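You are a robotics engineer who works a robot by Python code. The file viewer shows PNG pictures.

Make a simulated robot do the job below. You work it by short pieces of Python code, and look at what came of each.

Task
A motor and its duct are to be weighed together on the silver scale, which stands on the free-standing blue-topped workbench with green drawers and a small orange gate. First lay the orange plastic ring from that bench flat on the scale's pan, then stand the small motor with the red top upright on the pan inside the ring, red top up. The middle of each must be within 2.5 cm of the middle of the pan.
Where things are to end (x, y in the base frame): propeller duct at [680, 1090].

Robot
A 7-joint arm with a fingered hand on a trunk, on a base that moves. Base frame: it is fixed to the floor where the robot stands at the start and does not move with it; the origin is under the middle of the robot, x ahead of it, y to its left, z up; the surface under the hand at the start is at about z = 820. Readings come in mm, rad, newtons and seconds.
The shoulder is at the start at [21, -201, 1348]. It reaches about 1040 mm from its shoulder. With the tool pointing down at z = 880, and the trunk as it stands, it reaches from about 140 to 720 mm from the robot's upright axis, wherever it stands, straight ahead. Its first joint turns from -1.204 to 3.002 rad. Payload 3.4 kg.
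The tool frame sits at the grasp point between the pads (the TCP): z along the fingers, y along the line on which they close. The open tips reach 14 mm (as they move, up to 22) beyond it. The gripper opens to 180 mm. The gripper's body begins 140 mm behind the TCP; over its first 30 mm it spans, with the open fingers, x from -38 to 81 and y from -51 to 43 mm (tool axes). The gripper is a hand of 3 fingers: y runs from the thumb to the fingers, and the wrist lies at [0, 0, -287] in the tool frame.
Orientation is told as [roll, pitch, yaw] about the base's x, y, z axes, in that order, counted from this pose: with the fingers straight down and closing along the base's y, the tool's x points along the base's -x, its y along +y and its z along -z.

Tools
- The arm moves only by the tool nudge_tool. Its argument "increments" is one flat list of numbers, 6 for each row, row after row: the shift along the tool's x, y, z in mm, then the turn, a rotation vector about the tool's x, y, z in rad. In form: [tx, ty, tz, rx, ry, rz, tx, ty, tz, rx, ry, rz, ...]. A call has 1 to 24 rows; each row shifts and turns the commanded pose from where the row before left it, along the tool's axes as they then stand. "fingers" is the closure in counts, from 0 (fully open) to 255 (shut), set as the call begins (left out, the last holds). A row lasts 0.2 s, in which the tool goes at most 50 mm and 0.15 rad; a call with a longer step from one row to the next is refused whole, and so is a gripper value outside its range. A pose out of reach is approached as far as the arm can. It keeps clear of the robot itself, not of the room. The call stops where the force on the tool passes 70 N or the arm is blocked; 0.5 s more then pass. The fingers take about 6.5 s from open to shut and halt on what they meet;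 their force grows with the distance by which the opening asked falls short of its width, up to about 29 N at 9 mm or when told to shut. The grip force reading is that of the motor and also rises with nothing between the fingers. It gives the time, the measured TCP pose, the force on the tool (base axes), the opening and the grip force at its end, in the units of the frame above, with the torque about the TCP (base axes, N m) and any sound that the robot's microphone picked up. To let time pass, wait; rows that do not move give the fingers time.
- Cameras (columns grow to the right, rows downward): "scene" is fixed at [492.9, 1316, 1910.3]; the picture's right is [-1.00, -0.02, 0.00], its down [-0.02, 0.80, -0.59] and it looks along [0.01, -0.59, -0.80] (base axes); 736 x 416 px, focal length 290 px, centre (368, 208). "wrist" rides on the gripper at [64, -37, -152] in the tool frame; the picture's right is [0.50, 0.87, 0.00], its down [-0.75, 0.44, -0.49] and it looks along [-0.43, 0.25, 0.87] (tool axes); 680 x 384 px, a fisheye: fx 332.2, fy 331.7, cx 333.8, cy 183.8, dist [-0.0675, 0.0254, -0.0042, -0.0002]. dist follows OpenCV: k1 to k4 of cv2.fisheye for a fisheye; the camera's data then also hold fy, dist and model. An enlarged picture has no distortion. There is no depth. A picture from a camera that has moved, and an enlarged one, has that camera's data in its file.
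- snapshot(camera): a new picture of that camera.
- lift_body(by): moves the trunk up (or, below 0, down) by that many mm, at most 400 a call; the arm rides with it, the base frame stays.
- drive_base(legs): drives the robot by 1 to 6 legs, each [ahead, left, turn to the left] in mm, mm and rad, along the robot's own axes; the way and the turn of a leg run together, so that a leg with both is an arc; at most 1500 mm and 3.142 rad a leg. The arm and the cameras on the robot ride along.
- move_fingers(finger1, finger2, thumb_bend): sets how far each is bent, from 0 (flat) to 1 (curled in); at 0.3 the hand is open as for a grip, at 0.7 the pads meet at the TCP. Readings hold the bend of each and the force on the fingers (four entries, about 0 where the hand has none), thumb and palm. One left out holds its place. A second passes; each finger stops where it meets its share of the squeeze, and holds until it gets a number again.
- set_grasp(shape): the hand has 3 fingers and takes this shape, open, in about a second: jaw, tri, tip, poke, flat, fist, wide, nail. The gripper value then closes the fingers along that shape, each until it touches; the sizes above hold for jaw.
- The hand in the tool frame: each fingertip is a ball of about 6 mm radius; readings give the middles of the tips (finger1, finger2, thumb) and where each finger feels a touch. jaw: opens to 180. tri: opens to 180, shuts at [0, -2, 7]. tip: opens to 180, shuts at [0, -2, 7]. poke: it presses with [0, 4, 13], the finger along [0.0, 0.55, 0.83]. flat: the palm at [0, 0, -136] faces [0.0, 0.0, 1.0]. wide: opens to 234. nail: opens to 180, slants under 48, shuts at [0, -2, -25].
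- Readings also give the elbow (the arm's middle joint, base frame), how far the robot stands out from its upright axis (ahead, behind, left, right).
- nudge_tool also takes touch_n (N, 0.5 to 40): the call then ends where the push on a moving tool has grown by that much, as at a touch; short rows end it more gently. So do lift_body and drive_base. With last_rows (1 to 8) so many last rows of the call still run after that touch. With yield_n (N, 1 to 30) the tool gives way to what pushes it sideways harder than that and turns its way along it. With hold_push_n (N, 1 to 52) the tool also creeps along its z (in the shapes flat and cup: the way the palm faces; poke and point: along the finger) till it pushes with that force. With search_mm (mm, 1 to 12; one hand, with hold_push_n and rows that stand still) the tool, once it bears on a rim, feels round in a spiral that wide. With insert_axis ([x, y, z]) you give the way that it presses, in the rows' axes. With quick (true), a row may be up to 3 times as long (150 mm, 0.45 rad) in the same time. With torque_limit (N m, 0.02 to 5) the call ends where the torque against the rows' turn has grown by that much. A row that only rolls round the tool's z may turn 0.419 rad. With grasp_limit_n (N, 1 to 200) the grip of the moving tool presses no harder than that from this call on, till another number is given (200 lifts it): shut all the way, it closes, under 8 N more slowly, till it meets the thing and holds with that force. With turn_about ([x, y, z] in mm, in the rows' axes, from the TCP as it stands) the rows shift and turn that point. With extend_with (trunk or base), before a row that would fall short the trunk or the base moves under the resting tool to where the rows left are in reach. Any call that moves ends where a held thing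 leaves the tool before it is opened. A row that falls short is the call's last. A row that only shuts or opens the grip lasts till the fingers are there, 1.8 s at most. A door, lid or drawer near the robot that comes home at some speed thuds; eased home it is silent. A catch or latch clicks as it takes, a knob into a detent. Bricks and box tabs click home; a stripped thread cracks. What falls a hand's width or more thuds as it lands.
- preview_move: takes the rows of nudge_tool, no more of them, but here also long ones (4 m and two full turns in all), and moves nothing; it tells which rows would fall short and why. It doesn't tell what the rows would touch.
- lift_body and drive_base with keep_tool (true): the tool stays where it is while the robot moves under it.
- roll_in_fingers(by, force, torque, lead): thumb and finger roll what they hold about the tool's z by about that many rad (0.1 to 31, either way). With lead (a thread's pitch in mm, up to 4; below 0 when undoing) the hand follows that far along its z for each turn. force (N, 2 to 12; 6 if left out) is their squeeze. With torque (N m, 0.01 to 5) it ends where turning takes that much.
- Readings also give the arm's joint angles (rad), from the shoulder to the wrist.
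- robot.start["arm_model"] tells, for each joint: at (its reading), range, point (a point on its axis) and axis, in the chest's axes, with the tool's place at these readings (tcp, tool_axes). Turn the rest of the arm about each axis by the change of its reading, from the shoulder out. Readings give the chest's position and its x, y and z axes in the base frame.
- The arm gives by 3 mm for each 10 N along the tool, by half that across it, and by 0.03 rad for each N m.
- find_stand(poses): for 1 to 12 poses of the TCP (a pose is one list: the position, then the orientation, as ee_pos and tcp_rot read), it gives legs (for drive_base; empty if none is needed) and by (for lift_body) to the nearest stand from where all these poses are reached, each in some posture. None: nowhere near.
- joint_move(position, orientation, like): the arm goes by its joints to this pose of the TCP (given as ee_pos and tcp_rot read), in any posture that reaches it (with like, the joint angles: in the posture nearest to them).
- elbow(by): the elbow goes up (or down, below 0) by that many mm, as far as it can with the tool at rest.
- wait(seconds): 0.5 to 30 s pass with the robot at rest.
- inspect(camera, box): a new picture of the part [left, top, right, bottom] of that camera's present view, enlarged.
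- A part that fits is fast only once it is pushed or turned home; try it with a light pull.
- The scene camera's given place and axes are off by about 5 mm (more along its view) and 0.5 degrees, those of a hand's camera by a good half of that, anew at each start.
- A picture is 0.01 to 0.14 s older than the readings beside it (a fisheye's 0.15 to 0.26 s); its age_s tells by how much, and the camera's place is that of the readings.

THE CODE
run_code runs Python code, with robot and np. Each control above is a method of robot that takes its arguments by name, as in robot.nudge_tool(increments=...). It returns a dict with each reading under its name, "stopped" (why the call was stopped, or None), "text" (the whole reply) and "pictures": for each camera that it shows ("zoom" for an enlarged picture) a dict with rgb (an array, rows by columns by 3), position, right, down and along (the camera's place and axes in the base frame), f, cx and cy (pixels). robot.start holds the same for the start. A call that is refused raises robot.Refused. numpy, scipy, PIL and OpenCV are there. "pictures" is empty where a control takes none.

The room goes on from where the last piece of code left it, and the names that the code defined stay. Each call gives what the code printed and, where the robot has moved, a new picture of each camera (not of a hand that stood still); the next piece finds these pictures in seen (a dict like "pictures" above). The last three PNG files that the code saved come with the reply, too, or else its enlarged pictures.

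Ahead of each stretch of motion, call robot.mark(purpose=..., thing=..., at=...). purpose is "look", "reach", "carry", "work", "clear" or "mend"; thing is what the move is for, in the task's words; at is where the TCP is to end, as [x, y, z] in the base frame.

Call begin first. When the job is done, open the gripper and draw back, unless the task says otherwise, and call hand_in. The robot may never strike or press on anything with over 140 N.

Request:
begin()

```text
The code runs in /workdir/runs/start0.
time_s: 0.0
ee_pos: [512.6, -245.2, 1201.3]
tcp_rot: [0.002, 0.002, 0.001]
wrist_force: [0.1, -0.7, -0.4]
torque: [0.01, 0.03, 0.01]
grip_width: 179.7
grip_force: 0.0
shape: jaw
bend: [0.3, 0.3, 0.3]
finger forces: [0.0, 0.0, 0.0, 0.0, 0.0, 0.1]
fingertips: [[82.8, 48.1, 7.6], [-83.6, 47.9, 6.9], [0.0, -96.5, 7.4]]
joint angles: [1.77, 0.958, -1.412, 2.011, 1.81, -1.81, -0.482]
elbow: [261.8, -501.4, 1402.2]
trunk travel left (down, up): [-454.0, 89.0]
robot x, y, heading: [0.5, -0.0, 0.0]
stands out: [604.0, 256.0, 238.0, 579.0]
chest position: [4.8, -6.8, 1346.9]
chest axes: [[1.0, 0.0, -0.0069], [0.0, 1.0, 0.0047], [0.0069, -0.0047, 1.0]]
at 0 s; pictures: scene, wrist
```

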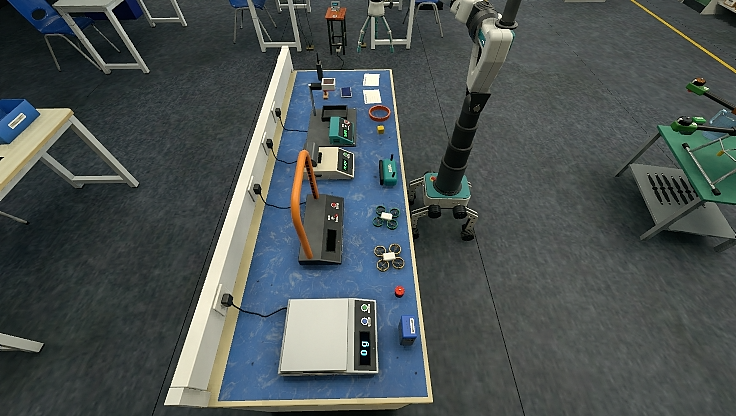

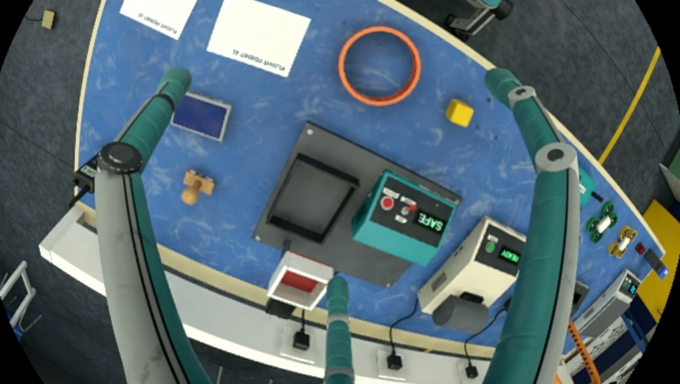

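```python
import numpy as np, cv2
from PIL import Image
print(robot.start.keys())
for k,v in robot.start['pictures'].items():
    print(k,{a:b for a,b in v.items() if a!='rgb'})
print(robot.start['arm_model'])
a=robot.inspect(camera='scene',box=[340,85,420,145])
b=robot.inspect(camera='scene',box=[370,265,440,350])
c=robot.inspect(camera='scene',box=[260,280,400,390])
for z in (a,b,c):
    print({k:(v if k!='rgb' else v.shape) for k,v in z['pictures']['zoom'].items()})
```

```text
dict_keys(['stopped', 'text', 'time_s', 'ee_pos', 'tcp_rot', 'wrist_force', 'torque', 'grip_width', 'grip_force', 'shape', 'bend', 'finger forces', 'fingertips', 'joint angles', 'elbow', 'trunk travel left (down, up)', 'robot x, y, heading', 'stands out', 'chest position', 'chest axes', 'pictures', 'arm_model'])
scene {'position': array([ 492.9, 1316. , 1910.3]), 'right': array([-0.9997, -0.0243,  0.    ]), 'down': array([-0.0195,  0.8044, -0.5938]), 'along': array([ 0.0144, -0.5936, -0.8046]), 'f': 289.9, 'cx': 368.0, 'cy': 208.0, 'age_s': 0.042}
wrist {'position': array([ 448.4, -281.2, 1353.6]), 'right': array([-0.5007,  0.8656,  0.0029]), 'down': array([0.7546, 0.4348, 0.4914]), 'along': array([ 0.4241,  0.2483, -0.8709]), 'f': 332.2, 'cx': 333.8, 'cy': 183.8, 'fy': 331.7, 'dist': array([-0.0675,  0.0254, -0.0042, -0.0002]), 'model': 'fisheye', 'age_s': 0.197}
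{'at': [1.76941, 0.95906, -1.41267, 2.01114, 1.80973, -1.80921, -0.48154], 'range': [[-1.15192, 2.96706], [-0.40143, 2.56563], [-2.56563, 2.56563], [0.03491, 2.51327], [-2.86234, 2.86234], [-2.00713, 2.00713], [-3.00197, 3.00197]], 'point': [[16.4, -119.7, 1.2], [16.4, -194.6, 1.5], [81.4, -289.1, 15.2], [257.4, -491.2, 57.2], [335.1, -409.0, 91.4], [502.1, -231.3, 148.4], [502.6, -231.8, 93.4]], 'axis': [[0.0, -1.0, 0.0047], [0.1999, -0.0046, -0.9798], [0.5627, -0.8181, 0.1187], [-0.3237, -0.086, 0.9422], [0.4482, 0.8631, 0.2328], [0.8862, -0.4632, 0.011], [0.0082, -0.0082, -0.9999]], 'slides': [False, False, False, False, False, False, False], 'tcp': [504.5, -233.7, -138.8], 'tool_axes': [[-1.0, 0.0, -0.0082], [0.0001, 1.0, -0.0082], [0.0082, -0.0082, -0.9999]]}
{'position': array([ 492.9, 1316. , 1910.3]), 'right': array([-0.9997, -0.0243,  0.    ]), 'down': array([-0.0195,  0.8044, -0.5938]), 'along': array([ 0.0144, -0.5936, -0.8046]), 'f': 2009.8, 'cx': 284.8, 'cy': 852.8, 'age_s': 0.042, 'rgb': (416, 736, 3)}
{'position': array([ 492.9, 1316. , 1910.3]), 'right': array([-0.9997, -0.0243,  0.    ]), 'down': array([-0.0195,  0.8044, -0.5938]), 'along': array([ 0.0144, -0.5936, -0.8046]), 'f': 1418.7, 'cx': 186.9, 'cy': -279.0, 'age_s': 0.042, 'rgb': (416, 736, 3)}
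{'position': array([ 492.9, 1316. , 1910.3]), 'right': array([-0.9997, -0.0243,  0.    ]), 'down': array([-0.0195,  0.8044, -0.5938]), 'along': array([ 0.0144, -0.5936, -0.8046]), 'f': 1096.2, 'cx': 511.7, 'cy': -272.3, 'age_s': 0.042, 'rgb': (416, 736, 3)}
at 0 s; pictures: 002_zoom.png, 003_zoom.png, 004_zoom.png
```

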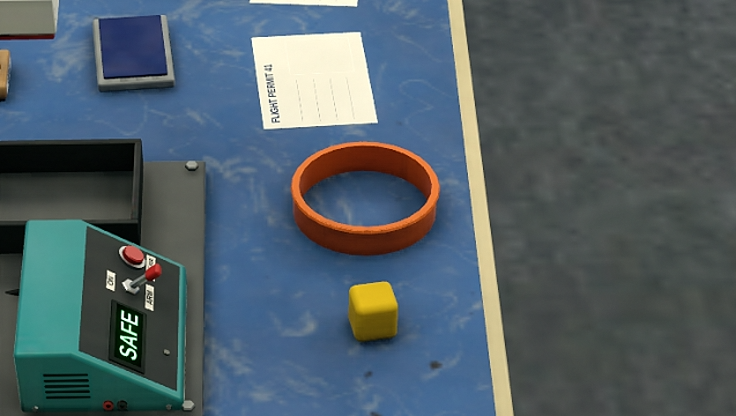

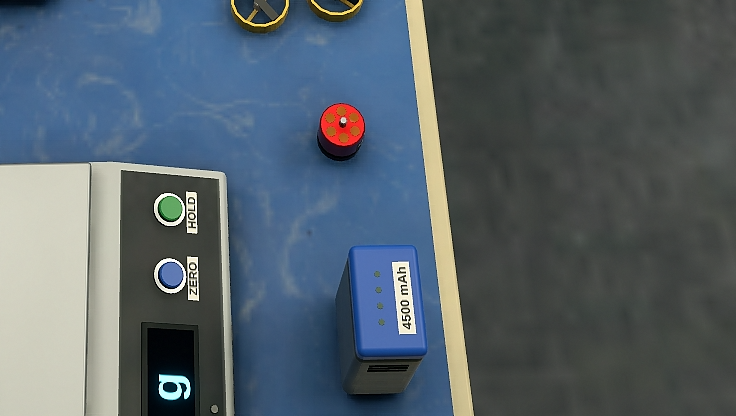

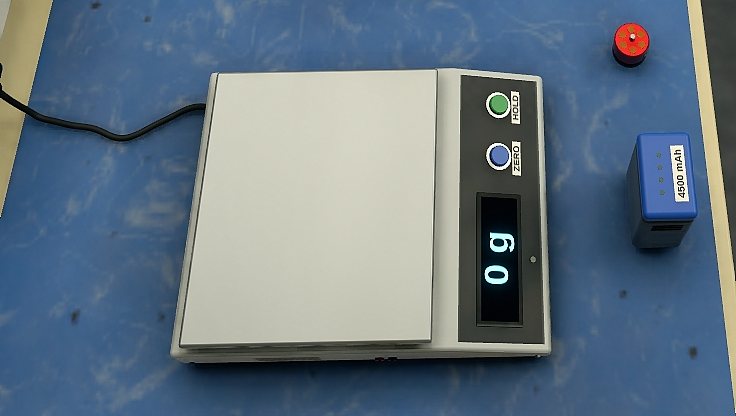

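```python
from scipy.spatial.transform import Rotation as Rot
from scipy.optimize import least_squares
def ray(p,u,v):
    if p.get('model')=='fisheye':
        K=np.array([[p['f'],0,p['cx']],[0,p['fy'],p['cy']],[0,0,1]])
        x,y=cv2.fisheye.undistortPoints(np.array([[[u,v]]],float),K,np.array(p['dist']))[0,0]
    else:
        x=(u-p['cx'])/p['f'];y=(v-p['cy'])/p['f']
    d=x*p['right']+y*p['down']+p['along']
    return d/np.linalg.norm(d)
def onz(p,u,v,z):
    d=ray(p,u,v);t=(z-p['position'][2])/d[2]
    return p['position']+t*d
def proj(p,P):
    P=np.atleast_2d(P)-p['position']
    c=np.stack([P@p['right'],P@p['down'],P@p['along']],1)
    if p.get('model')=='fisheye':
        K=np.array([[p['f'],0,p['cx']],[0,p['fy'],p['cy']],[0,0,1]])
        return cv2.fisheye.projectPoints(c[None],np.zeros(3),np.zeros(3),K,np.array(p['dist']))[0][0]
    return np.stack([p['cx']+p['f']*c[:,0]/c[:,2],p['cy']+p['f']*c[:,1]/c[:,2]],1)
def tri(obs):
    A=np.zeros((3,3));b=np.zeros(3)
    for p,u,v in obs:
        d=ray(p,u,v);M=np.eye(3)-np.outer(d,d);A+=M;b+=M@p['position']
    X=np.linalg.solve(A,b)
    return X,[np.linalg.norm(np.cross(X-p['position'],ray(p,u,v))) for p,u,v in obs]
np.set_printoptions(precision=3,suppress=True)
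zr,zm,zs=[z['pictures']['zoom'] for z in (a,b,c)]
w=robot.inspect(camera='wrist',box=[325,15,485,135])['pictures']['zoom']
print({k:v for k,v in w.items() if k!='rgb'})
w2=robot.inspect(camera='wrist',box=[570,190,680,350])['pictures']['zoom']
s2=robot.inspect(camera='scene',box=[380,130,520,260])['pictures']['zoom']
for z in (820,850):
    print(z,'ring',onz(zr,292,188,z),onz(zr,440,188,z),onz(zr,366,142,z),onz(zr,366,233,z))
    print('motor',onz(zm,342,124,z))
for z in (860,880):
    print([onz(zs,u,v,z) for u,v in [(218,73),(437,69),(431,341),(181,344)]])
S0=robot.start['pictures']['scene'];W0=robot.start['pictures']['wrist']
print('bench',[onz(S0,u,v,820) for u,v in [(391,69),(432,402),(212,405),(293,70)]])
```

```text
{'position': array([ 448.4, -281.2, 1353.6]), 'right': array([-0.501,  0.866,  0.003]), 'down': array([0.755, 0.435, 0.491]), 'along': array([ 0.424,  0.248, -0.871]), 'f': 1146.1, 'cx': 33.6, 'cy': 786.1, 'age_s': 0.197}
820 ring [ 523.858 -225.316  820.   ] [ 391.884 -228.524  820.   ] [ 457.889 -295.947  820.   ] [ 457.854 -162.315  820.   ]
motor [380.393 904.026 820.   ]
850 ring [ 523.006 -182.906  850.   ] [ 394.663 -186.026  850.   ] [ 458.852 -251.594  850.   ] [ 458.819 -121.638  850.   ]
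motor [383.488 915.361 850.   ]
[array([785.334, 962.556, 860.   ]), array([574.052, 953.513, 860.   ]), array([ 564.119, 1185.022,  860.   ]), array([ 774.308, 1192.353,  860.   ])]
[array([779.765, 969.286, 880.   ]), array([572.507, 960.416, 880.   ]), array([ 562.763, 1187.517,  880.   ]), array([ 768.95 , 1194.708,  880.   ])]
bench [array([ 376.372, -741.796,  820.   ]), array([ 293.93 , 1260.973,  820.   ]), array([ 979.431, 1285.408,  820.   ]), array([1082.643, -710.764,  820.   ])]
at 0 s; pictures: 005_zoom.png, 006_zoom.png, 007_zoom.png
```

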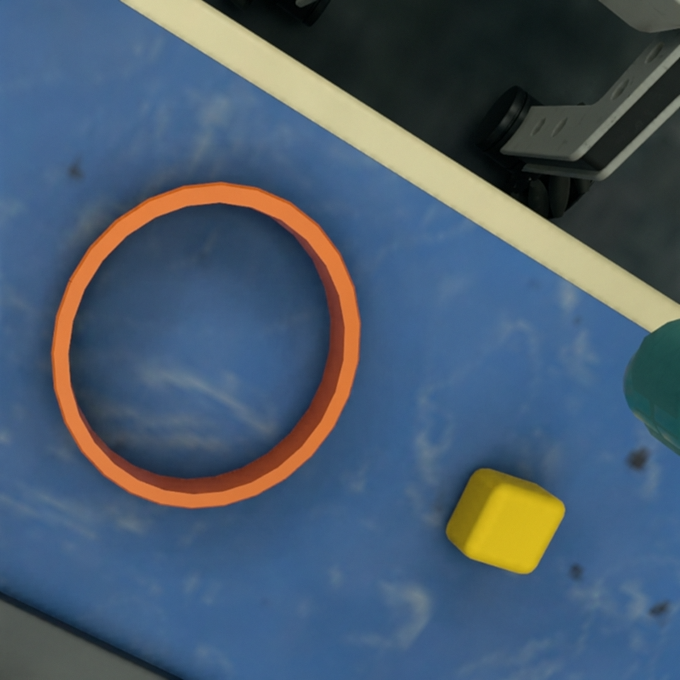

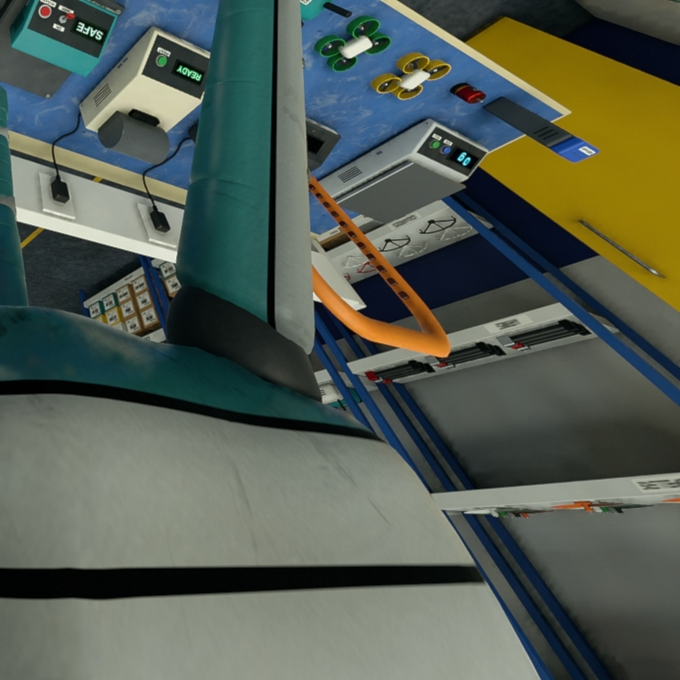

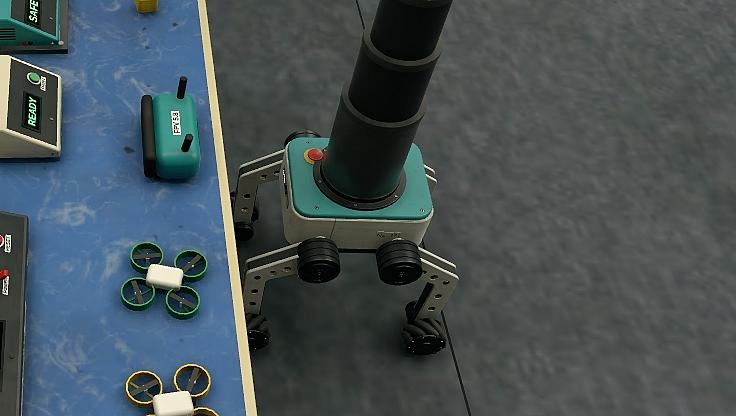

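```python
def fitcircle(P):
    A=np.c_[2*P[:,0],2*P[:,1],np.ones(len(P))];s=np.linalg.lstsq(A,(P[:,:2]**2).sum(1),rcond=None)[0]
    r=np.sqrt(s[2]+s[0]**2+s[1]**2);return s[:2],r,np.std(np.hypot(P[:,0]-s[0],P[:,1]-s[1]))
im=w['rgb'].astype(int)
m=((im[...,0]>185)&(im[...,0]-im[...,2]>90)&(im[...,1]<160)).astype(np.uint8)
m[:,400:]=0
cs,h=cv2.findContours(m,cv2.RETR_CCOMP,cv2.CHAIN_APPROX_NONE)
cs=sorted(cs,key=len)[::-1][:2]
for z in (845,850,855,860):
  for cc in cs:
    P=np.array([onz(w,u,v,z) for u,v in cc[:,0]]);print(z,fitcircle(P))
  print(' scene',fitcircle(np.array([onz(zr,292,188,z),onz(zr,440,188,z),onz(zr,366,142,z),onz(zr,366,233,z)])))
print('ring bottom near',onz(zr,366,254.5,820))
print('cube',tri([(w,514,530),(zr,372,296)]))
print('motor top',tri([(w2,484,98),(zm,342,124)]))
print('batt top',tri([(w2,586,152),(zm,388,300)]))
print('bench corner',tri([(w2,571,112),(S0,432,402)]))
print('pan corners',tri([(w2,466,186),(zs,431,341)]),tri([(w2,419,162),(zs,437,69)]))
print('edge wrist',onz(w,207,0,820),onz(w,650,331,820))
g=robot.inspect(camera='scene',box=[280,140,360,275])['pictures']['zoom']
wm=robot.inspect(camera='wrist',box=[610,225,670,300])['pictures']['zoom']
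sm=robot.inspect(camera='scene',box=[385,277,415,307])['pictures']['zoom']
```

```text
845 (array([ 480.136, -177.759]), np.float64(63.76801942957553), np.float64(0.1862208907360281))
845 (array([ 480.306, -177.438]), np.float64(58.06016348866014), np.float64(0.16072888310761327))
 scene (array([ 458.727, -193.714]), np.float64(64.90810326592995), np.float64(0.3772531623087947))
850 (array([ 479.824, -178.776]), np.float64(63.14112187325334), np.float64(0.1843901702215187))
850 (array([ 479.993, -178.458]), np.float64(57.48937934111193), np.float64(0.1591487721844159))
 scene (array([ 458.887, -186.628]), np.float64(64.60345620282004), np.float64(0.3754825194743183))
855 (array([ 479.512, -179.793]), np.float64(62.514224316924995), np.float64(0.18255944970700896))
855 (array([ 479.679, -179.478]), np.float64(56.91859519356013), np.float64(0.157568661261218))
 scene (array([ 459.048, -179.543]), np.float64(64.29880913971111), np.float64(0.37371187663987226))
860 (array([ 479.2 , -180.81]), np.float64(61.887326760596856), np.float64(0.1807287291925028))
860 (array([ 479.365, -180.498]), np.float64(56.34781104601317), np.float64(0.15598855033802256))
 scene (array([ 459.208, -172.457]), np.float64(63.99416207660326), np.float64(0.3719412338053941))
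ring bottom near [ 457.847 -132.414  820.   ]
cube (array([462.784, -23.107, 862.302]), [np.float64(8.495320847137155), np.float64(8.495320847137124)])
motor top (array([383.382, 919.564, 861.294]), [np.float64(1.2653225940388337), np.float64(1.265322594038847)])
batt top (array([ 366.981, 1068.877,  947.955]), [np.float64(1.5707764115898586), np.float64(1.5707764115899499)])
bench corner (array([ 293.876, 1260.978,  820.187]), [np.float64(0.08672149504191404), np.float64(0.08672149504176901)])
pan corners (array([ 562.99 , 1188.185,  885.675]), [np.float64(0.6113683398972705), np.float64(0.6113683398973684)]) (array([570.11 , 964.025, 890.021]), [np.float64(1.6211739178897986), np.float64(1.6211739178899056)])
edge wrist [ 373.618 -245.39   820.   ] [375.799  -9.912 820.   ]
at 0 s; pictures: 008_zoom.png, 009_zoom.png, 010_zoom.png
```

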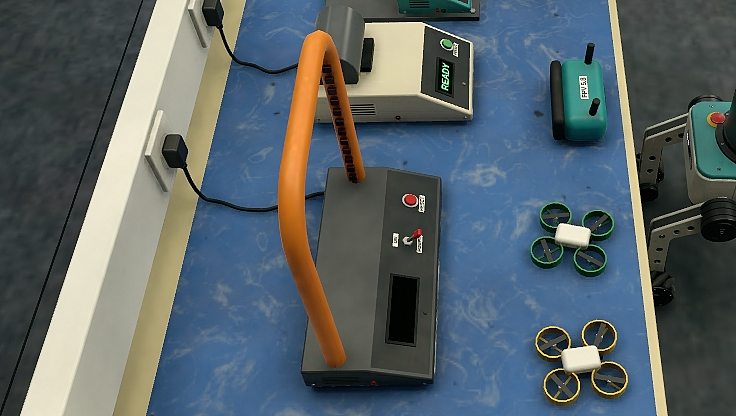

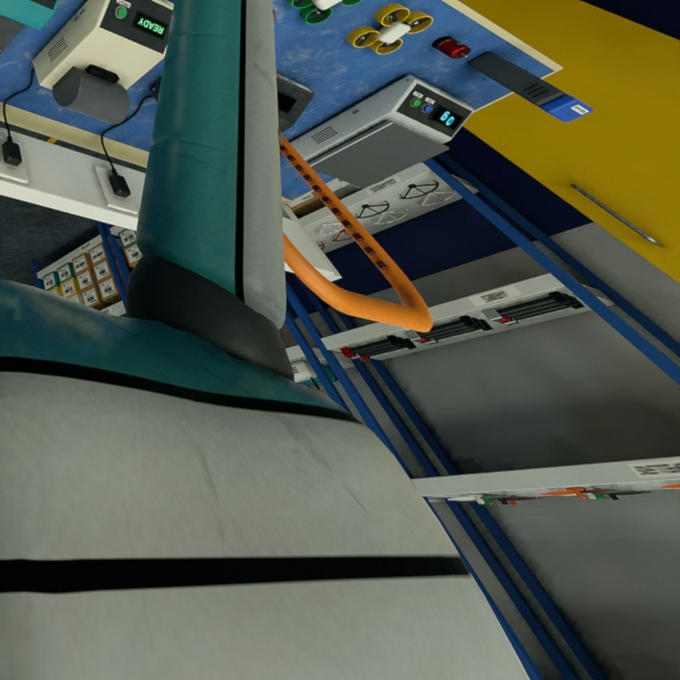

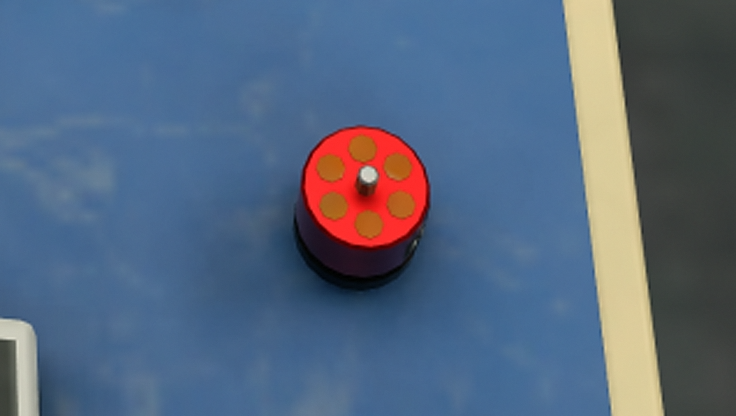

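```python
def cream_outer(p,rows=None,cols=None):
    im=p['rgb'].astype(int)
    return ((im[...,0]>170)&(im[...,1]>165)&(im[...,0]-im[...,2]>25)&(im[...,0]-im[...,2]<90))
m=cream_outer(w)
pts=[]
for u in range(220,640,60):
    vs=np.where(m[:360,u])[0]
    pts.append((onz(w,u,vs.min(),820),onz(w,u,vs.max(),820)))
print(np.array(pts).reshape(-1,6))
m=cream_outer(S0)
for v in range(80,400,40):
    u0=int(391+(v-69)*41/333)
    us=np.where(m[v,u0-8:u0+8])[0]+u0-8
    if len(us):print(onz(S0,us.max()+.5,v,820),onz(S0,us.min()-.5,v,820))
print('w2 edge',onz(w2,571,112,820),onz(w2,400,0,820))
print('gate',tri([(w2,445,350),(g,290,190)]))
print([onz(g,u,v,870) for u,v in [(356,178),(336,362)]])
e1=robot.inspect(camera='wrist',box=[400,0,640,200])['pictures']['zoom']
e2=robot.inspect(camera='scene',box=[400,0,560,130])['pictures']['zoom']
e3=robot.inspect(camera='scene',box=[285,40,425,190])['pictures']['zoom']
```

```text
[[ 374.548 -238.674  820.     387.537 -229.708  820.   ]
 [ 372.986 -211.198  820.     386.131 -201.62   820.   ]
 [ 371.653 -182.739  820.     384.403 -172.944  820.   ]
 [ 370.006 -153.67   820.     382.911 -143.226  820.   ]
 [ 368.31  -123.759  820.     381.087 -112.878  820.   ]
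 [ 366.565  -92.969  820.     379.502  -81.385  820.   ]
 [ 365.053  -60.991  820.     377.573  -49.215  820.   ]]
[ 369.327 -595.219  820.   ] [ 383.191 -594.882  820.   ]
[ 350.735 -151.326  820.   ] [ 362.779 -151.033  820.   ]
[336.456 189.58  820.   ] [347.103 189.839 820.   ]
[325.146 459.615 820.   ] [339.456 459.963 820.   ]
[315.966 678.797 820.   ] [328.928 679.112 820.   ]
[308.365 860.256 820.   ] [320.212 860.544 820.   ]
[ 301.969 1012.958  820.   ] [ 312.878 1013.223  820.   ]
[ 296.513 1143.237  820.   ] [ 309.989 1143.565  820.   ]
w2 edge [ 293.732 1261.561  820.   ] [327.189 566.632 820.   ]
gate (array([ 742.391,  758.229, 1182.774]), [np.float64(3.407832452405773), np.float64(3.4078324524056085)])
[array([750.504, 496.117, 870.   ]), array([736.814, 797.715, 870.   ])]
at 0 s; pictures: 011_zoom.png, 012_zoom.png, 013_zoom.png
```

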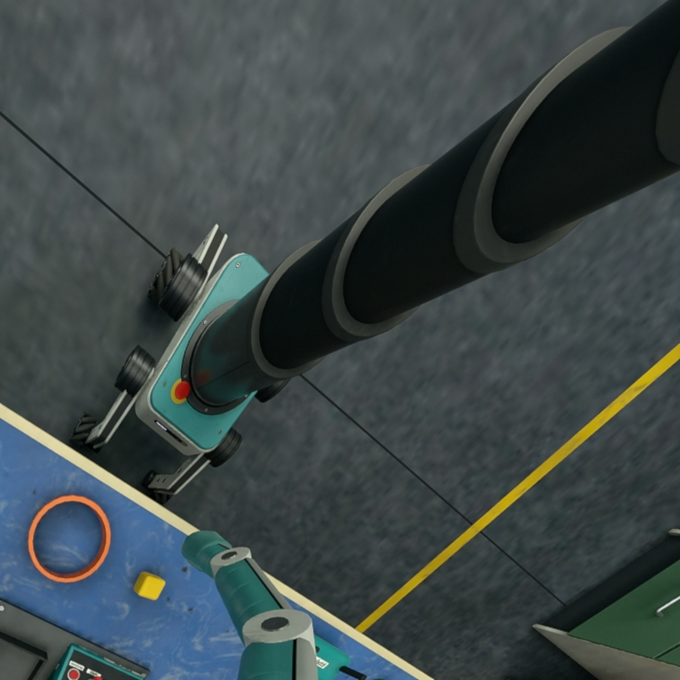

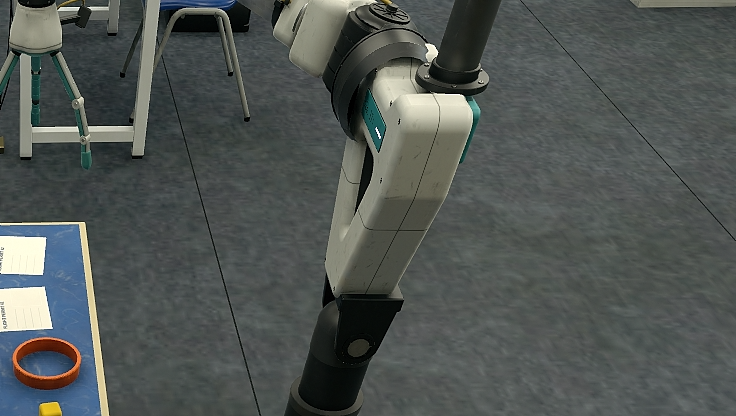

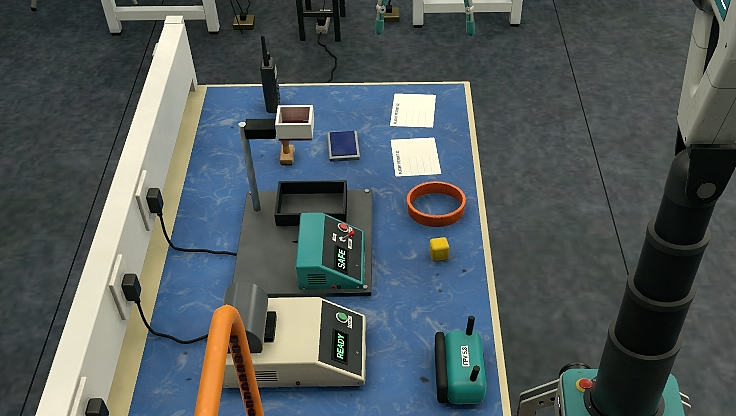

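```python
R0=np.diag([-1.,1,-1])
def Rof(rpy): return Rot.from_euler('xyz',rpy).as_matrix()@R0
last=robot.start
def tips(r): return np.array(r['ee_pos'])+np.array(r['fingertips'])@Rof(r['tcp_rot']).T
print('tips',tips(last),proj(e2,tips(last)),proj(e3,tips(last)))
print('wheels',onz(s2,424,335,50),onz(s2,252,330,50),onz(e1,85,432,50),onz(e1,158,488,50),onz(e1,165,275,50))
print('yellow cabinet foot',onz(w2,508,17,0),onz(w2,466,42,0),'green table',onz(S0,641,240,0),onz(S0,616,176,0))
print('antenna', tri([(g,591,45),(S0,392,155)])[0] if False else onz(g,591,62,880))
print(robot.find_stand(poses=[[680,1090,915,0,0,0.05],[680,1090,1020,0,0,0.05],[388,922,850,0,0,0.05],[388,922,1020,0,0,0.05]]))
def rows_for(way,rpy=None,speed=40.,start=None,nmin=2,n=None):
    """smooth path through the waypoints (corners rounded), eased at both ends"""
    s=start or last
    p0=np.array(s['ee_pos'],float);Ra=Rof(s['tcp_rot']);Rb=Ra if rpy is None else Rof(rpy)
    P=np.array([p0]+[np.array(q,float) for q in way])
    for _ in range(4):
        if len(P)>2:
            Q=[P[0]]
            for i in range(len(P)-1):
                if i>0:Q.append(.75*P[i]+.25*P[i+1])
                if i<len(P)-2:Q.append(.25*P[i]+.75*P[i+1])
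            Q.append(P[-1]);P=np.array(Q)
    L=np.r_[0,np.cumsum(np.linalg.norm(np.diff(P,axis=0),axis=1))]
    rv=Rot.from_matrix(Ra.T@Rb).as_rotvec()
    if n is None:n=int(min(24,max(nmin,np.ceil(1.5*L[-1]/speed),np.ceil(1.5*np.linalg.norm(rv)/.13))))
    t=np.linspace(0,1,n+1);u=3*t**2-2*t**3
    X=np.stack([np.interp(u*L[-1],L,P[:,k]) for k in range(3)],1)
    out=[]
    for i in range(n):
        Ri=Ra@Rot.from_rotvec(rv*u[i]).as_matrix()
        out+=list(Ri.T@(X[i+1]-X[i]))+list(rv*(u[i+1]-u[i]))
    return [float(x) for x in out]
def go(way,rpy=None,speed=40.,n=None,**kw):
    global last
    last=robot.nudge_tool(increments=rows_for(way,rpy,speed,n=n),**kw);print(last['text']);return last
print(robot.preview_move(increments=rows_for([[480,-179,1000],[480,-179,850]],[0,0,0]))['text'])
```

```text
tips [[ 429.737 -197.168 1193.962]
 [ 596.138 -197.203 1194.329]
 [ 512.681 -341.685 1193.707]] [[ 72.491 167.959]
 [-32.158 166.481]
 [ 21.787 125.799]] [[458.604  34.622]
 [367.91   33.341]
 [414.662  -1.916]]
wheels [-222.721  173.142   50.   ] [177.653 169.239  50.   ] [ 204.529 -170.802   50.   ] [206.467 164.868  50.   ] [-209.594 -186.689   50.   ]
yellow cabinet foot [ -79.271 2453.668    0.   ] [ 108.431 2448.808    0.   ] green table [-1546.99    157.517     0.   ] [-1674.854  -501.571     0.   ]
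antenna [396.024 253.711 880.   ]
{'stopped': None, 'text': 'legs: [[75.0, 1050.0, 0.0]]\nby: -200.0', 'legs': [[75.0, 1050.0, 0.0]], 'by': -200.0, 'pictures': {}}
every row is in reach
fingertips at the last pose, as now bent (base frame): [[395.0, -130.0, 844.0], [561.0, -130.0, 844.0], [478.0, -274.0, 844.0]]
at 0 s; pictures: scene, wrist
```

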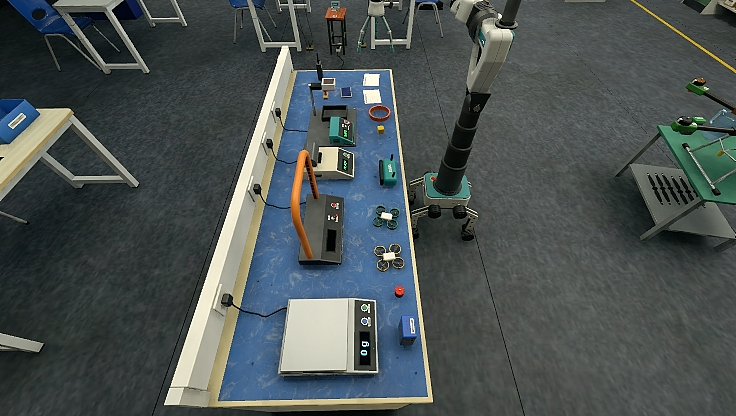

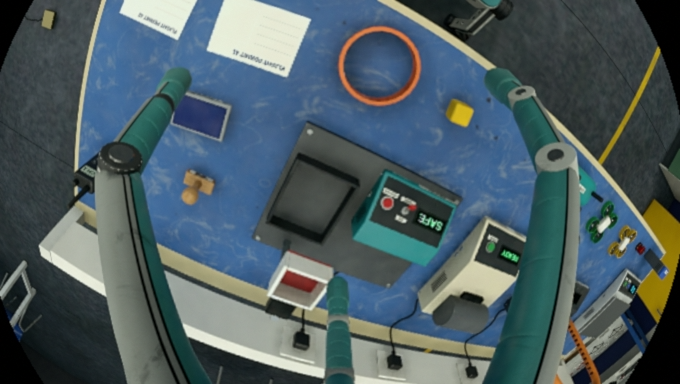

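```python
robot.mark(purpose='reach',thing='orange plastic ring',at=[480,-179,850])
r=go([[480,-179,1030],[480,-179,915]],[0,0,0],speed=45,fingers=20)
W1=r['pictures']['wrist']
th=np.linspace(0,2*np.pi,60)
uv=proj(W1,np.c_[480+63*np.cos(th),-179+63*np.sin(th),np.full(60,852)])
print(uv.min(0),uv.max(0))
w3=robot.inspect(camera='wrist',box=[int(uv[:,0].min()-20),int(uv[:,1].min()-20),int(uv[:,0].max()+20),int(uv[:,1].max()+20)])['pictures']['zoom']
```

```text
time_s: 3.5
ee_pos: [479.0, -177.7, 917.3]
tcp_rot: [0.001, -0.002, -0.001]
wrist_force: [0.4, -0.3, 0.9]
torque: [0.02, 0.03, -0.02]
grip_width: 166.6
grip_force: 0.0
shape: jaw
bend: [0.33, 0.33, 0.33]
finger forces: [0.1, 0.1, 0.0, 0.1, 0.1, 0.0]
fingertips: [[77.2, 44.6, 6.1], [-77.3, 45.8, 8.5], [0.6, -89.0, 7.2]]
joint angles: [1.333, 0.881, -1.695, 2.126, 1.267, -1.396, -0.288]
elbow: [280.8, -478.6, 1275.3]
joints allow a turn about the tool's z of: [3.316, -2.618]
trunk travel left (down, up): [-454.0, 89.0]
robot x, y, heading: [0.5, -0.0, 0.0]
stands out: [567.0, 256.0, 238.0, 555.0]
chest position: [4.9, -5.5, 1346.9]
chest axes: [[1.0, 0.0, -0.007], [0.0, 1.0, 0.0044], [0.007, -0.0044, 1.0]]
Traceback (most recent call last):
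  File "code6", line 4, in <module>
    W1=r['pictures']['wrist']
       ~~~~~~~~~~~~~^^^^^^^^^
KeyError: 'wrist'
at 4 s; pictures: scene, wrist
```

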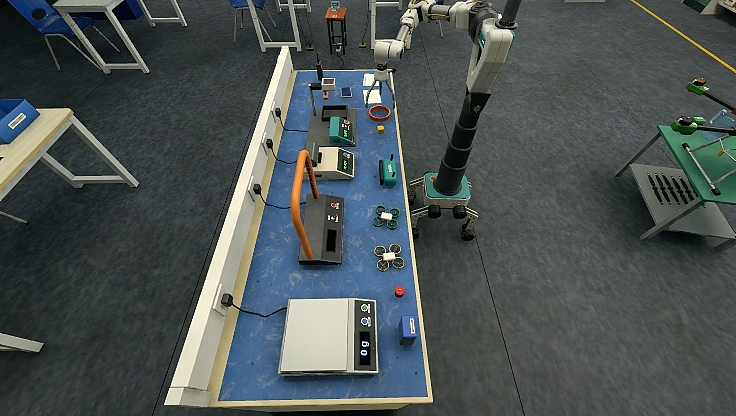

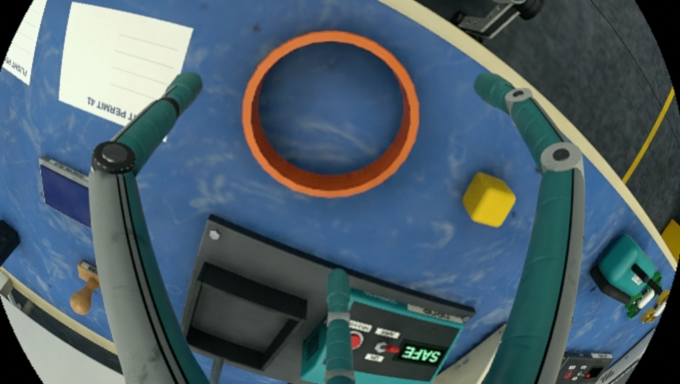

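```python
W1=seen['wrist']
w3=robot.inspect(camera='wrist',box=[225,10,440,215])['pictures']['zoom']
def rimcont(p):
    im=p['rgb'].astype(int)
    m=((im[...,0]>175)&(im[...,0]-im[...,2]>90)&(im[...,0]-im[...,1]>60)).astype(np.uint8)
    cs,h=cv2.findContours(m,cv2.RETR_CCOMP,cv2.CHAIN_APPROX_NONE)
    return sorted(cs,key=len)[::-1][:2]
for z in (845,850,855,860):
    for cc in rimcont(w3):
        print(z,fitcircle(np.array([onz(w3,u,v,z) for u,v in cc[:,0]])))
```

```text
845 (array([ 481.775, -177.506]), np.float64(63.81260069173), np.float64(0.21276614752683376))
845 (array([ 482.154, -177.136]), np.float64(58.15261980895779), np.float64(0.13009618518197702))
850 (array([ 480.283, -178.299]), np.float64(62.390751300201096), np.float64(0.20802536883864933))
850 (array([ 480.653, -177.937]), np.float64(56.85688407346462), np.float64(0.12719742882765392))
855 (array([ 478.791, -179.092]), np.float64(60.96890190867823), np.float64(0.20328459015046443))
855 (array([ 479.152, -178.739]), np.float64(55.56114833796995), np.float64(0.12429867247333115))
860 (array([ 477.298, -179.886]), np.float64(59.547052517146724), np.float64(0.19854381146228))
860 (array([ 477.652, -179.54 ]), np.float64(54.265412602472786), np.float64(0.1213999161190084))
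at 4 s; pictures: 019_zoom.png
```

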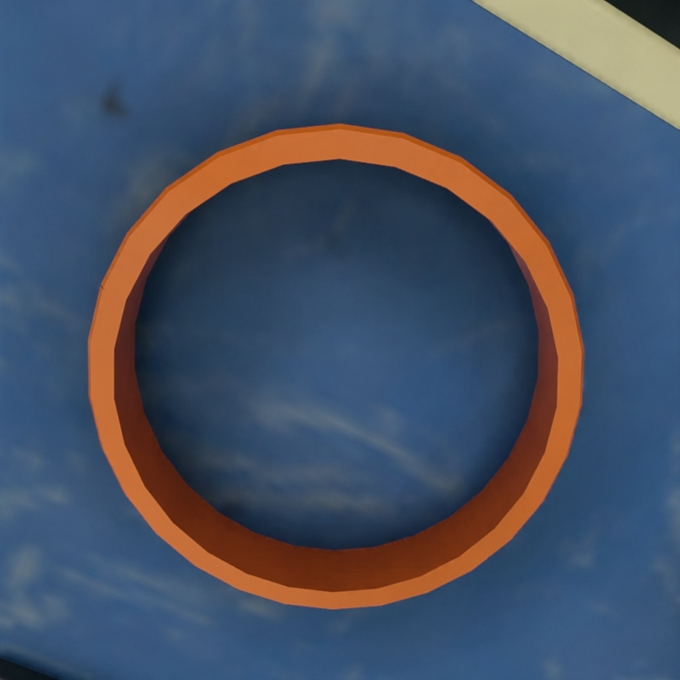

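```python
for z in (815,820,825):print(z,fitcircle(np.array([onz(w3,u,v,z) for u,v in [(135,350),(539,350),(336,549)]])))
robot.mark(purpose='reach',thing='orange plastic ring',at=[481,-178,842])
r=go([[481,-178,842]],[0,0,0],speed=25,fingers=45)
if r['stopped'] is None:
    last=r=robot.nudge_tool(increments=[0]*6,fingers=255,grasp_limit_n=10);print(r['text'])
```

```text
815 (array([ 483.029, -176.425]), np.float64(58.746119488184185), np.float64(3.984763159279226e-10))
820 (array([ 481.688, -177.146]), np.float64(57.59151808315092), np.float64(4.026158508305461e-10))
825 (array([ 480.347, -177.867]), np.float64(56.43691667812285), np.float64(4.068547144133202e-10))
time_s: 5.1
ee_pos: [477.4, -177.9, 840.2]
tcp_rot: [-0.001, -0.002, -0.001]
wrist_force: [0.1, 0.5, 0.1]
torque: [-0.01, 0.0, -0.01]
grip_width: 148.8
grip_force: 0.1
shape: jaw
bend: [0.37, 0.37, 0.37]
finger forces: [0.0, 0.0, 0.0, 0.0, 0.1, 0.0]
fingertips: [[70.5, 39.8, 8.1], [-70.7, 40.8, 6.8], [-0.7, -80.0, 7.2]]
joint angles: [1.208, 0.84, -1.745, 2.018, 1.136, -1.292, -0.305]
elbow: [280.2, -467.7, 1240.6]
joints allow a turn about the tool's z of: [3.491, -2.793]
trunk travel left (down, up): [-454.0, 89.0]
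robot x, y, heading: [0.5, -0.0, 0.0]
stands out: [564.0, 256.0, 238.0, 545.0]
chest position: [4.6, -5.3, 1346.9]
chest axes: [[1.0, 0.0, -0.0068], [0.0, 1.0, 0.0042], [0.0068, -0.0042, 1.0]]
time_s: 10.4
ee_pos: [477.5, -177.8, 840.3]
tcp_rot: [-0.001, -0.002, -0.001]
wrist_force: [0.1, 0.3, -0.2]
mean force: [0.0, 0.21, 0.01]
torque: [0.02, -0.01, 0.0]
grip_width: 0.2
grip_force: 3.2
shape: jaw
bend: [0.7, 0.7, 0.7]
finger forces: [0.0, 0.1, 0.1, 0.1, 0.0, 0.0]
fingertips: [[5.6, 3.7, 7.9], [-6.5, 3.8, 7.4], [-0.6, -4.2, 7.5]]
joint angles: [1.208, 0.84, -1.745, 2.019, 1.136, -1.292, -0.305]
elbow: [280.2, -467.7, 1240.6]
joints allow a turn about the tool's z of: [3.491, -2.793]
trunk travel left (down, up): [-454.0, 89.0]
robot x, y, heading: [0.5, -0.0, 0.0]
stands out: [534.0, 256.0, 238.0, 545.0]
chest position: [4.8, -5.4, 1346.9]
chest axes: [[1.0, 0.0, -0.0069], [0.0, 1.0, 0.0043], [0.0069, -0.0043, 1.0]]
at 10 s; pictures: scene, wrist
```

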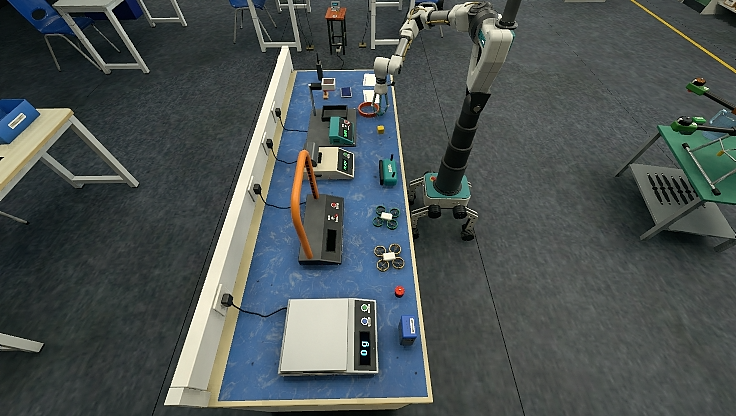

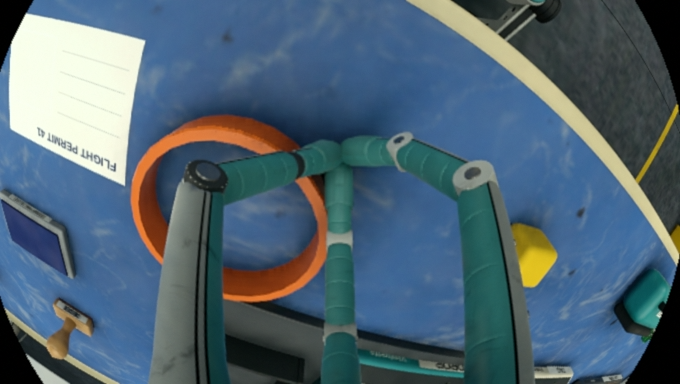

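```python
W2=seen['wrist']
w4=robot.inspect(camera='wrist',box=[115,85,400,320])['pictures']['zoom']
s4=robot.inspect(camera='scene',box=[345,75,405,135])['pictures']['zoom']
print(tips(last),proj(W2,tips(last)),proj(w4,tips(last)))
```

```text
[[ 471.92  -174.102  832.385]
 [ 484.019 -174.014  832.909]
 [ 478.111 -182.008  832.805]] [[345.287 151.486]
 [333.86  169.848]
 [326.239 154.28 ]] [[566.625 227.099]
 [545.227 261.627]
 [530.965 232.388]]
at 11 s; pictures: 023_zoom.png, 024_zoom.png
```

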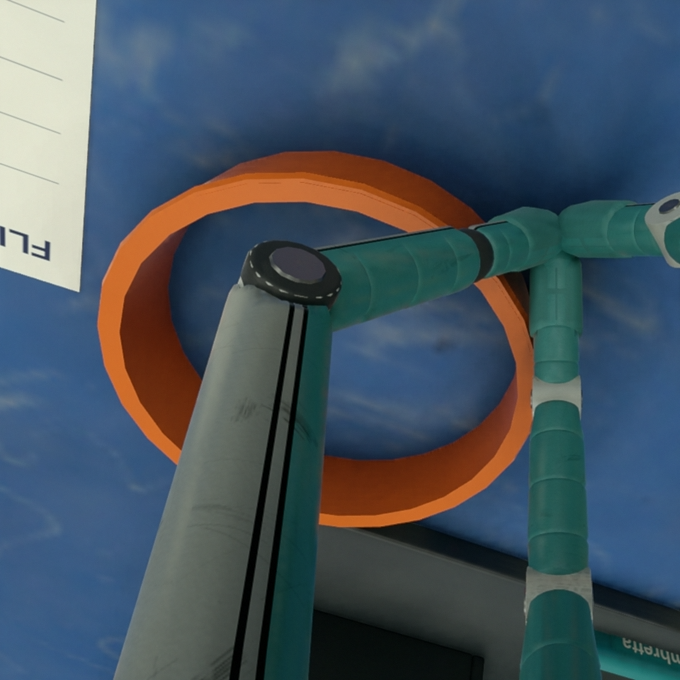

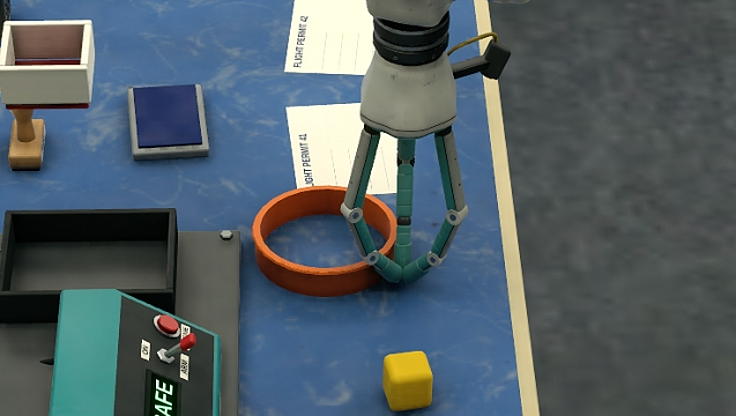

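```python
outer=[(98,312),(104,275),(120,245),(152,212),(197,186),(101,355),(118,398),(148,438),(330,527),(376,526),(420,518),(460,503),(492,480),(517,452),(531,420)]
inner=[(121,330),(125,298),(140,265),(170,233),(212,212),(262,202),(318,203),(372,217),(425,240),(132,378),(158,420),(505,335),(517,380),(512,425),(490,465),(450,495),(400,512),(340,514)]
for z in (845,847,850):
    print(z,fitcircle(np.array([onz(w4,u,v,z) for u,v in outer])),fitcircle(np.array([onz(w4,u,v,z) for u,v in inner])))
print('plate corners',tri([(W0,308,122),(W1,209,215)]),tri([(W0,463,197),(W1,475,309)]))
print('tray corners',tri([(W0,298,153),(W1,196,283)]),tri([(W0,359,183),(W1,305,315)]))
print('paper',[onz(W1,u,v,820) for u,v in [(193,28),(165,142),(59,99)]])
print('cube',tri([(W0,461,114),(W1,494,203)]))
print('teal box',tri([(W0,386,171),(W1,345,300)]),onz(e3,333,221,900))
print('hopper',tri([(W0,268,294),(e3,276,106)]),tri([(W0,313,310),(e3,275,123)]))
```

```text
845 (array([ 545.727, -214.191]), np.float64(63.39603243469914), np.float64(0.33311935575023355)) (array([ 545.878, -213.479]), np.float64(57.24061497596031), np.float64(0.5278944190662935))
847 (array([ 543.919, -214.194]), np.float64(62.526402360150136), np.float64(0.3285498172625717)) (array([ 544.068, -213.492]), np.float64(56.45542135489144), np.float64(0.5206530690105151))
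850 (array([ 541.206, -214.198]), np.float64(61.22195724832801), np.float64(0.32169550953109943)) (array([ 541.352, -213.51 ]), np.float64(55.27763092328427), np.float64(0.5097910439268418))
plate corners (array([ 623.053, -228.889,  827.392]), [np.float64(0.9986551887761997), np.float64(0.9986551887762506)]) (array([603.14 , 105.701, 827.487]), [np.float64(1.0582823614688799), np.float64(1.0582823614688528)])
tray corners (array([ 660.166, -219.145,  879.19 ]), [np.float64(3.3492550211176524), np.float64(3.349255021117615)]) (array([ 665.344, -103.481,  861.094]), [np.float64(0.8448568108102567), np.float64(0.8448568108102865)])
paper [array([ 471.007, -308.283,  820.   ]), array([ 576.126, -295.689,  820.   ]), array([ 592.7  , -441.391,  820.   ])]
cube (array([470.642, -19.25 , 848.385]), [np.float64(0.5528610660453189), np.float64(0.5528610660452004)])
teal box (array([623.145, -78.844, 861.371]), [np.float64(1.671111537319331), np.float64(1.6711115373192558)]) [669.07  -38.998 900.   ]
hopper (array([ 782.861, -188.259, 1058.483]), [np.float64(1.6783291833064198), np.float64(1.6783291833065288)]) (array([ 776.74 , -122.255, 1061.834]), [np.float64(1.9494786463927791), np.float64(1.9494786463928984)])
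at 11 s; pictures: none, as the robot has not moved
```

```python
robot.mark(purpose='mend',thing='orange plastic ring',at=[545,-214,841])
r=go([[472,-175,885],[545,-214,880]],[0,0,0.52],n=22,fingers=38,grasp_limit_n=200)
```

```text
time_s: 15.5
ee_pos: [547.6, -214.6, 881.0]
tcp_rot: [0.0, 0.004, 0.52]
wrist_force: [0.2, 0.6, -0.7]
torque: [-0.03, 0.0, 0.0]
grip_width: 153.3
grip_force: 0.1
shape: jaw
bend: [0.36, 0.36, 0.36]
finger forces: [0.0, 0.0, 0.0, 0.0, 0.0, 0.0]
fingertips: [[71.7, 41.1, 6.9], [-72.1, 42.0, 7.3], [-0.2, -83.2, 6.9]]
joint angles: [1.333, 0.82, -1.73, 1.843, 1.311, -1.302, -1.019]
elbow: [297.9, -460.9, 1273.2]
joints allow a turn about the tool's z of: [4.014, -1.92]
trunk travel left (down, up): [-454.0, 89.0]
robot x, y, heading: [0.5, -0.0, 0.0]
stands out: [603.0, 256.0, 238.0, 542.0]
chest position: [4.9, -6.2, 1347.8]
chest axes: [[1.0, 0.0, -0.0072], [0.0, 1.0, 0.0044], [0.0072, -0.0044, 1.0]]
at 15 s; pictures: scene, wrist
```

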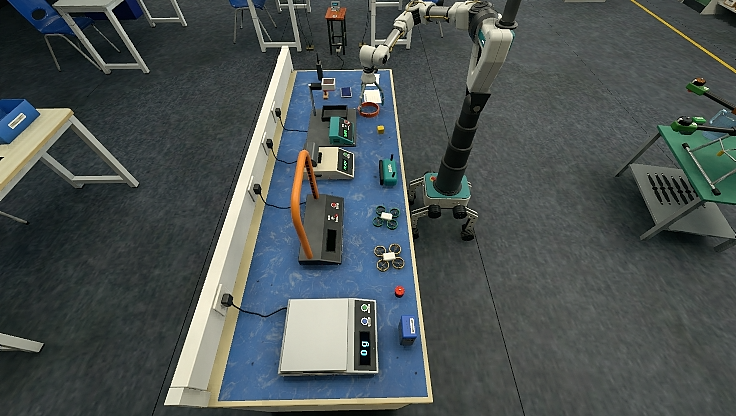

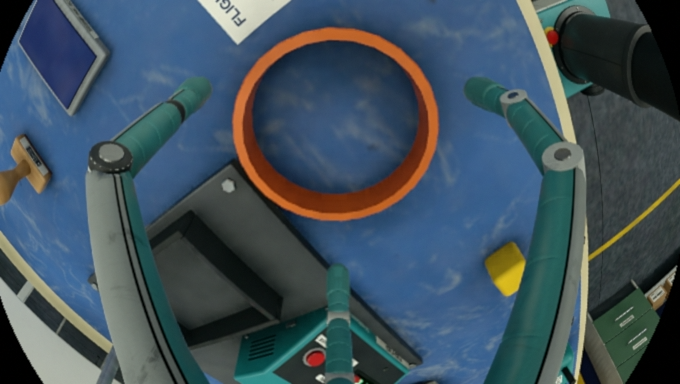

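```python
W3=seen['wrist']
w5=robot.inspect(camera='wrist',box=[215,10,460,235])['pictures']['zoom']
for z in (844,846,848):
    for cc in rimcont(w5):
        print(z,fitcircle(np.array([onz(w5,u,v,z) for u,v in cc[:,0]])))
print(robot.preview_move(increments=[0]*6)['text'],tips(last))
```

```text
844 (array([ 546.938, -216.284]), np.float64(63.5671230746294), np.float64(0.17417103834287784))
844 (array([ 547.226, -215.618]), np.float64(57.72521080517274), np.float64(0.132060269076414))
846 (array([ 546.577, -216.942]), np.float64(62.88798714434109), np.float64(0.1723102366511826))
846 (array([ 546.861, -216.284]), np.float64(57.108488467509815), np.float64(0.1306493687657678))
848 (array([ 546.215, -217.6  ]), np.float64(62.20885121405792), np.float64(0.17044943495948525))
848 (array([ 546.497, -216.949]), np.float64(56.49176612985139), np.float64(0.12923846845512166))
every row is in reach
fingertips at the last pose, as now bent (base frame): [[465.0, -215.0, 874.0], [590.0, -142.0, 873.0], [589.0, -287.0, 873.0]] [[ 464.932 -214.572  874.387]
 [ 589.275 -142.341  873.412]
 [ 589.09  -286.717  874.099]]
at 15 s; pictures: scene, wrist, 027_zoom.png
```

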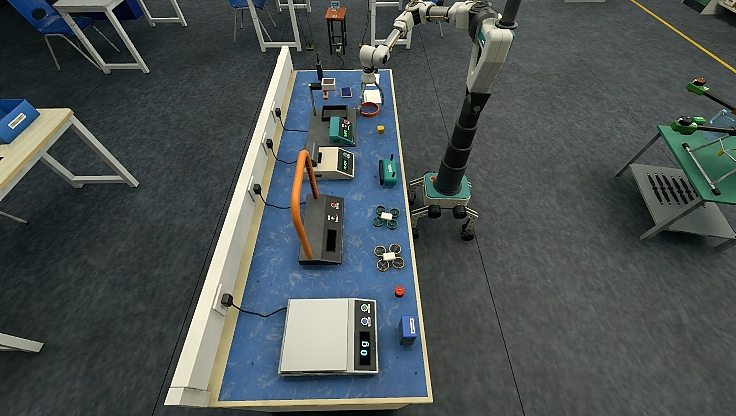

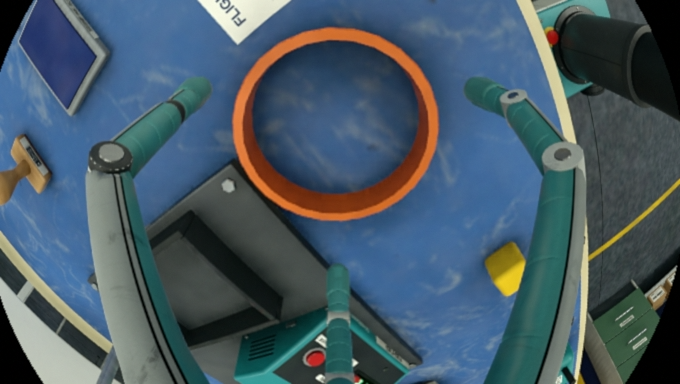

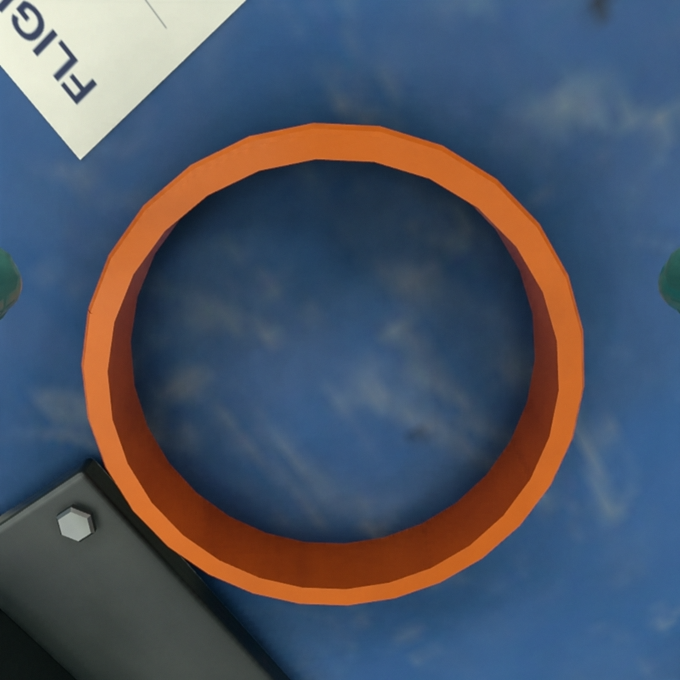

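```python
r=go([[547,-216,840]],[0,0,0.52],speed=18,fingers=52)
if r['stopped'] is None:
    last=r=robot.nudge_tool(increments=[0]*6,fingers=81);print(r['text'])
```

```text
time_s: 16.7
ee_pos: [547.1, -216.5, 839.7]
tcp_rot: [0.0, 0.0, 0.521]
wrist_force: [0.1, -0.5, 0.3]
torque: [0.01, 0.03, 0.01]
grip_width: 142.4
grip_force: 0.1
shape: jaw
bend: [0.38, 0.38, 0.39]
finger forces: [0.1, 0.1, 0.0, 0.1, 0.0, 0.0]
fingertips: [[67.8, 38.9, 6.9], [-67.2, 39.5, 7.3], [0.4, -77.7, 6.9]]
joint angles: [1.281, 0.798, -1.768, 1.787, 1.262, -1.229, -1.028]
elbow: [297.7, -455.3, 1259.0]
joints allow a turn about the tool's z of: [4.189, -1.92]
trunk travel left (down, up): [-454.0, 89.0]
robot x, y, heading: [0.5, -0.0, 0.0]
stands out: [601.0, 256.0, 238.0, 537.0]
chest position: [4.9, -6.2, 1348.3]
chest axes: [[1.0, 0.0, -0.0071], [0.0, 1.0, 0.0044], [0.0071, -0.0044, 1.0]]
time_s: 17.9
ee_pos: [547.0, -216.5, 839.6]
tcp_rot: [0.0, -0.002, 0.521]
wrist_force: [-0.7, -0.2, -0.1]
mean force: [0.08, -0.09, 0.01]
torque: [-0.03, -0.05, -0.01]
grip_width: 123.4
grip_force: 0.1
shape: jaw
bend: [0.43, 0.43, 0.42]
finger forces: [0.1, 0.0, 0.1, 0.1, 0.1, 0.0]
fingertips: [[59.4, 33.3, 6.2], [-58.6, 34.3, 6.2], [-0.1, -68.5, 7.5]]
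joint angles: [1.281, 0.799, -1.768, 1.789, 1.26, -1.227, -1.026]
elbow: [297.7, -455.3, 1259.0]
joints allow a turn about the tool's z of: [4.189, -1.92]
trunk travel left (down, up): [-454.0, 89.0]
robot x, y, heading: [0.5, -0.0, 0.0]
stands out: [599.0, 256.0, 238.0, 537.0]
chest position: [4.9, -6.2, 1348.3]
chest axes: [[1.0, 0.0, -0.0071], [0.0, 1.0, 0.0044], [0.0071, -0.0044, 1.0]]
at 18 s; pictures: scene, wrist
```

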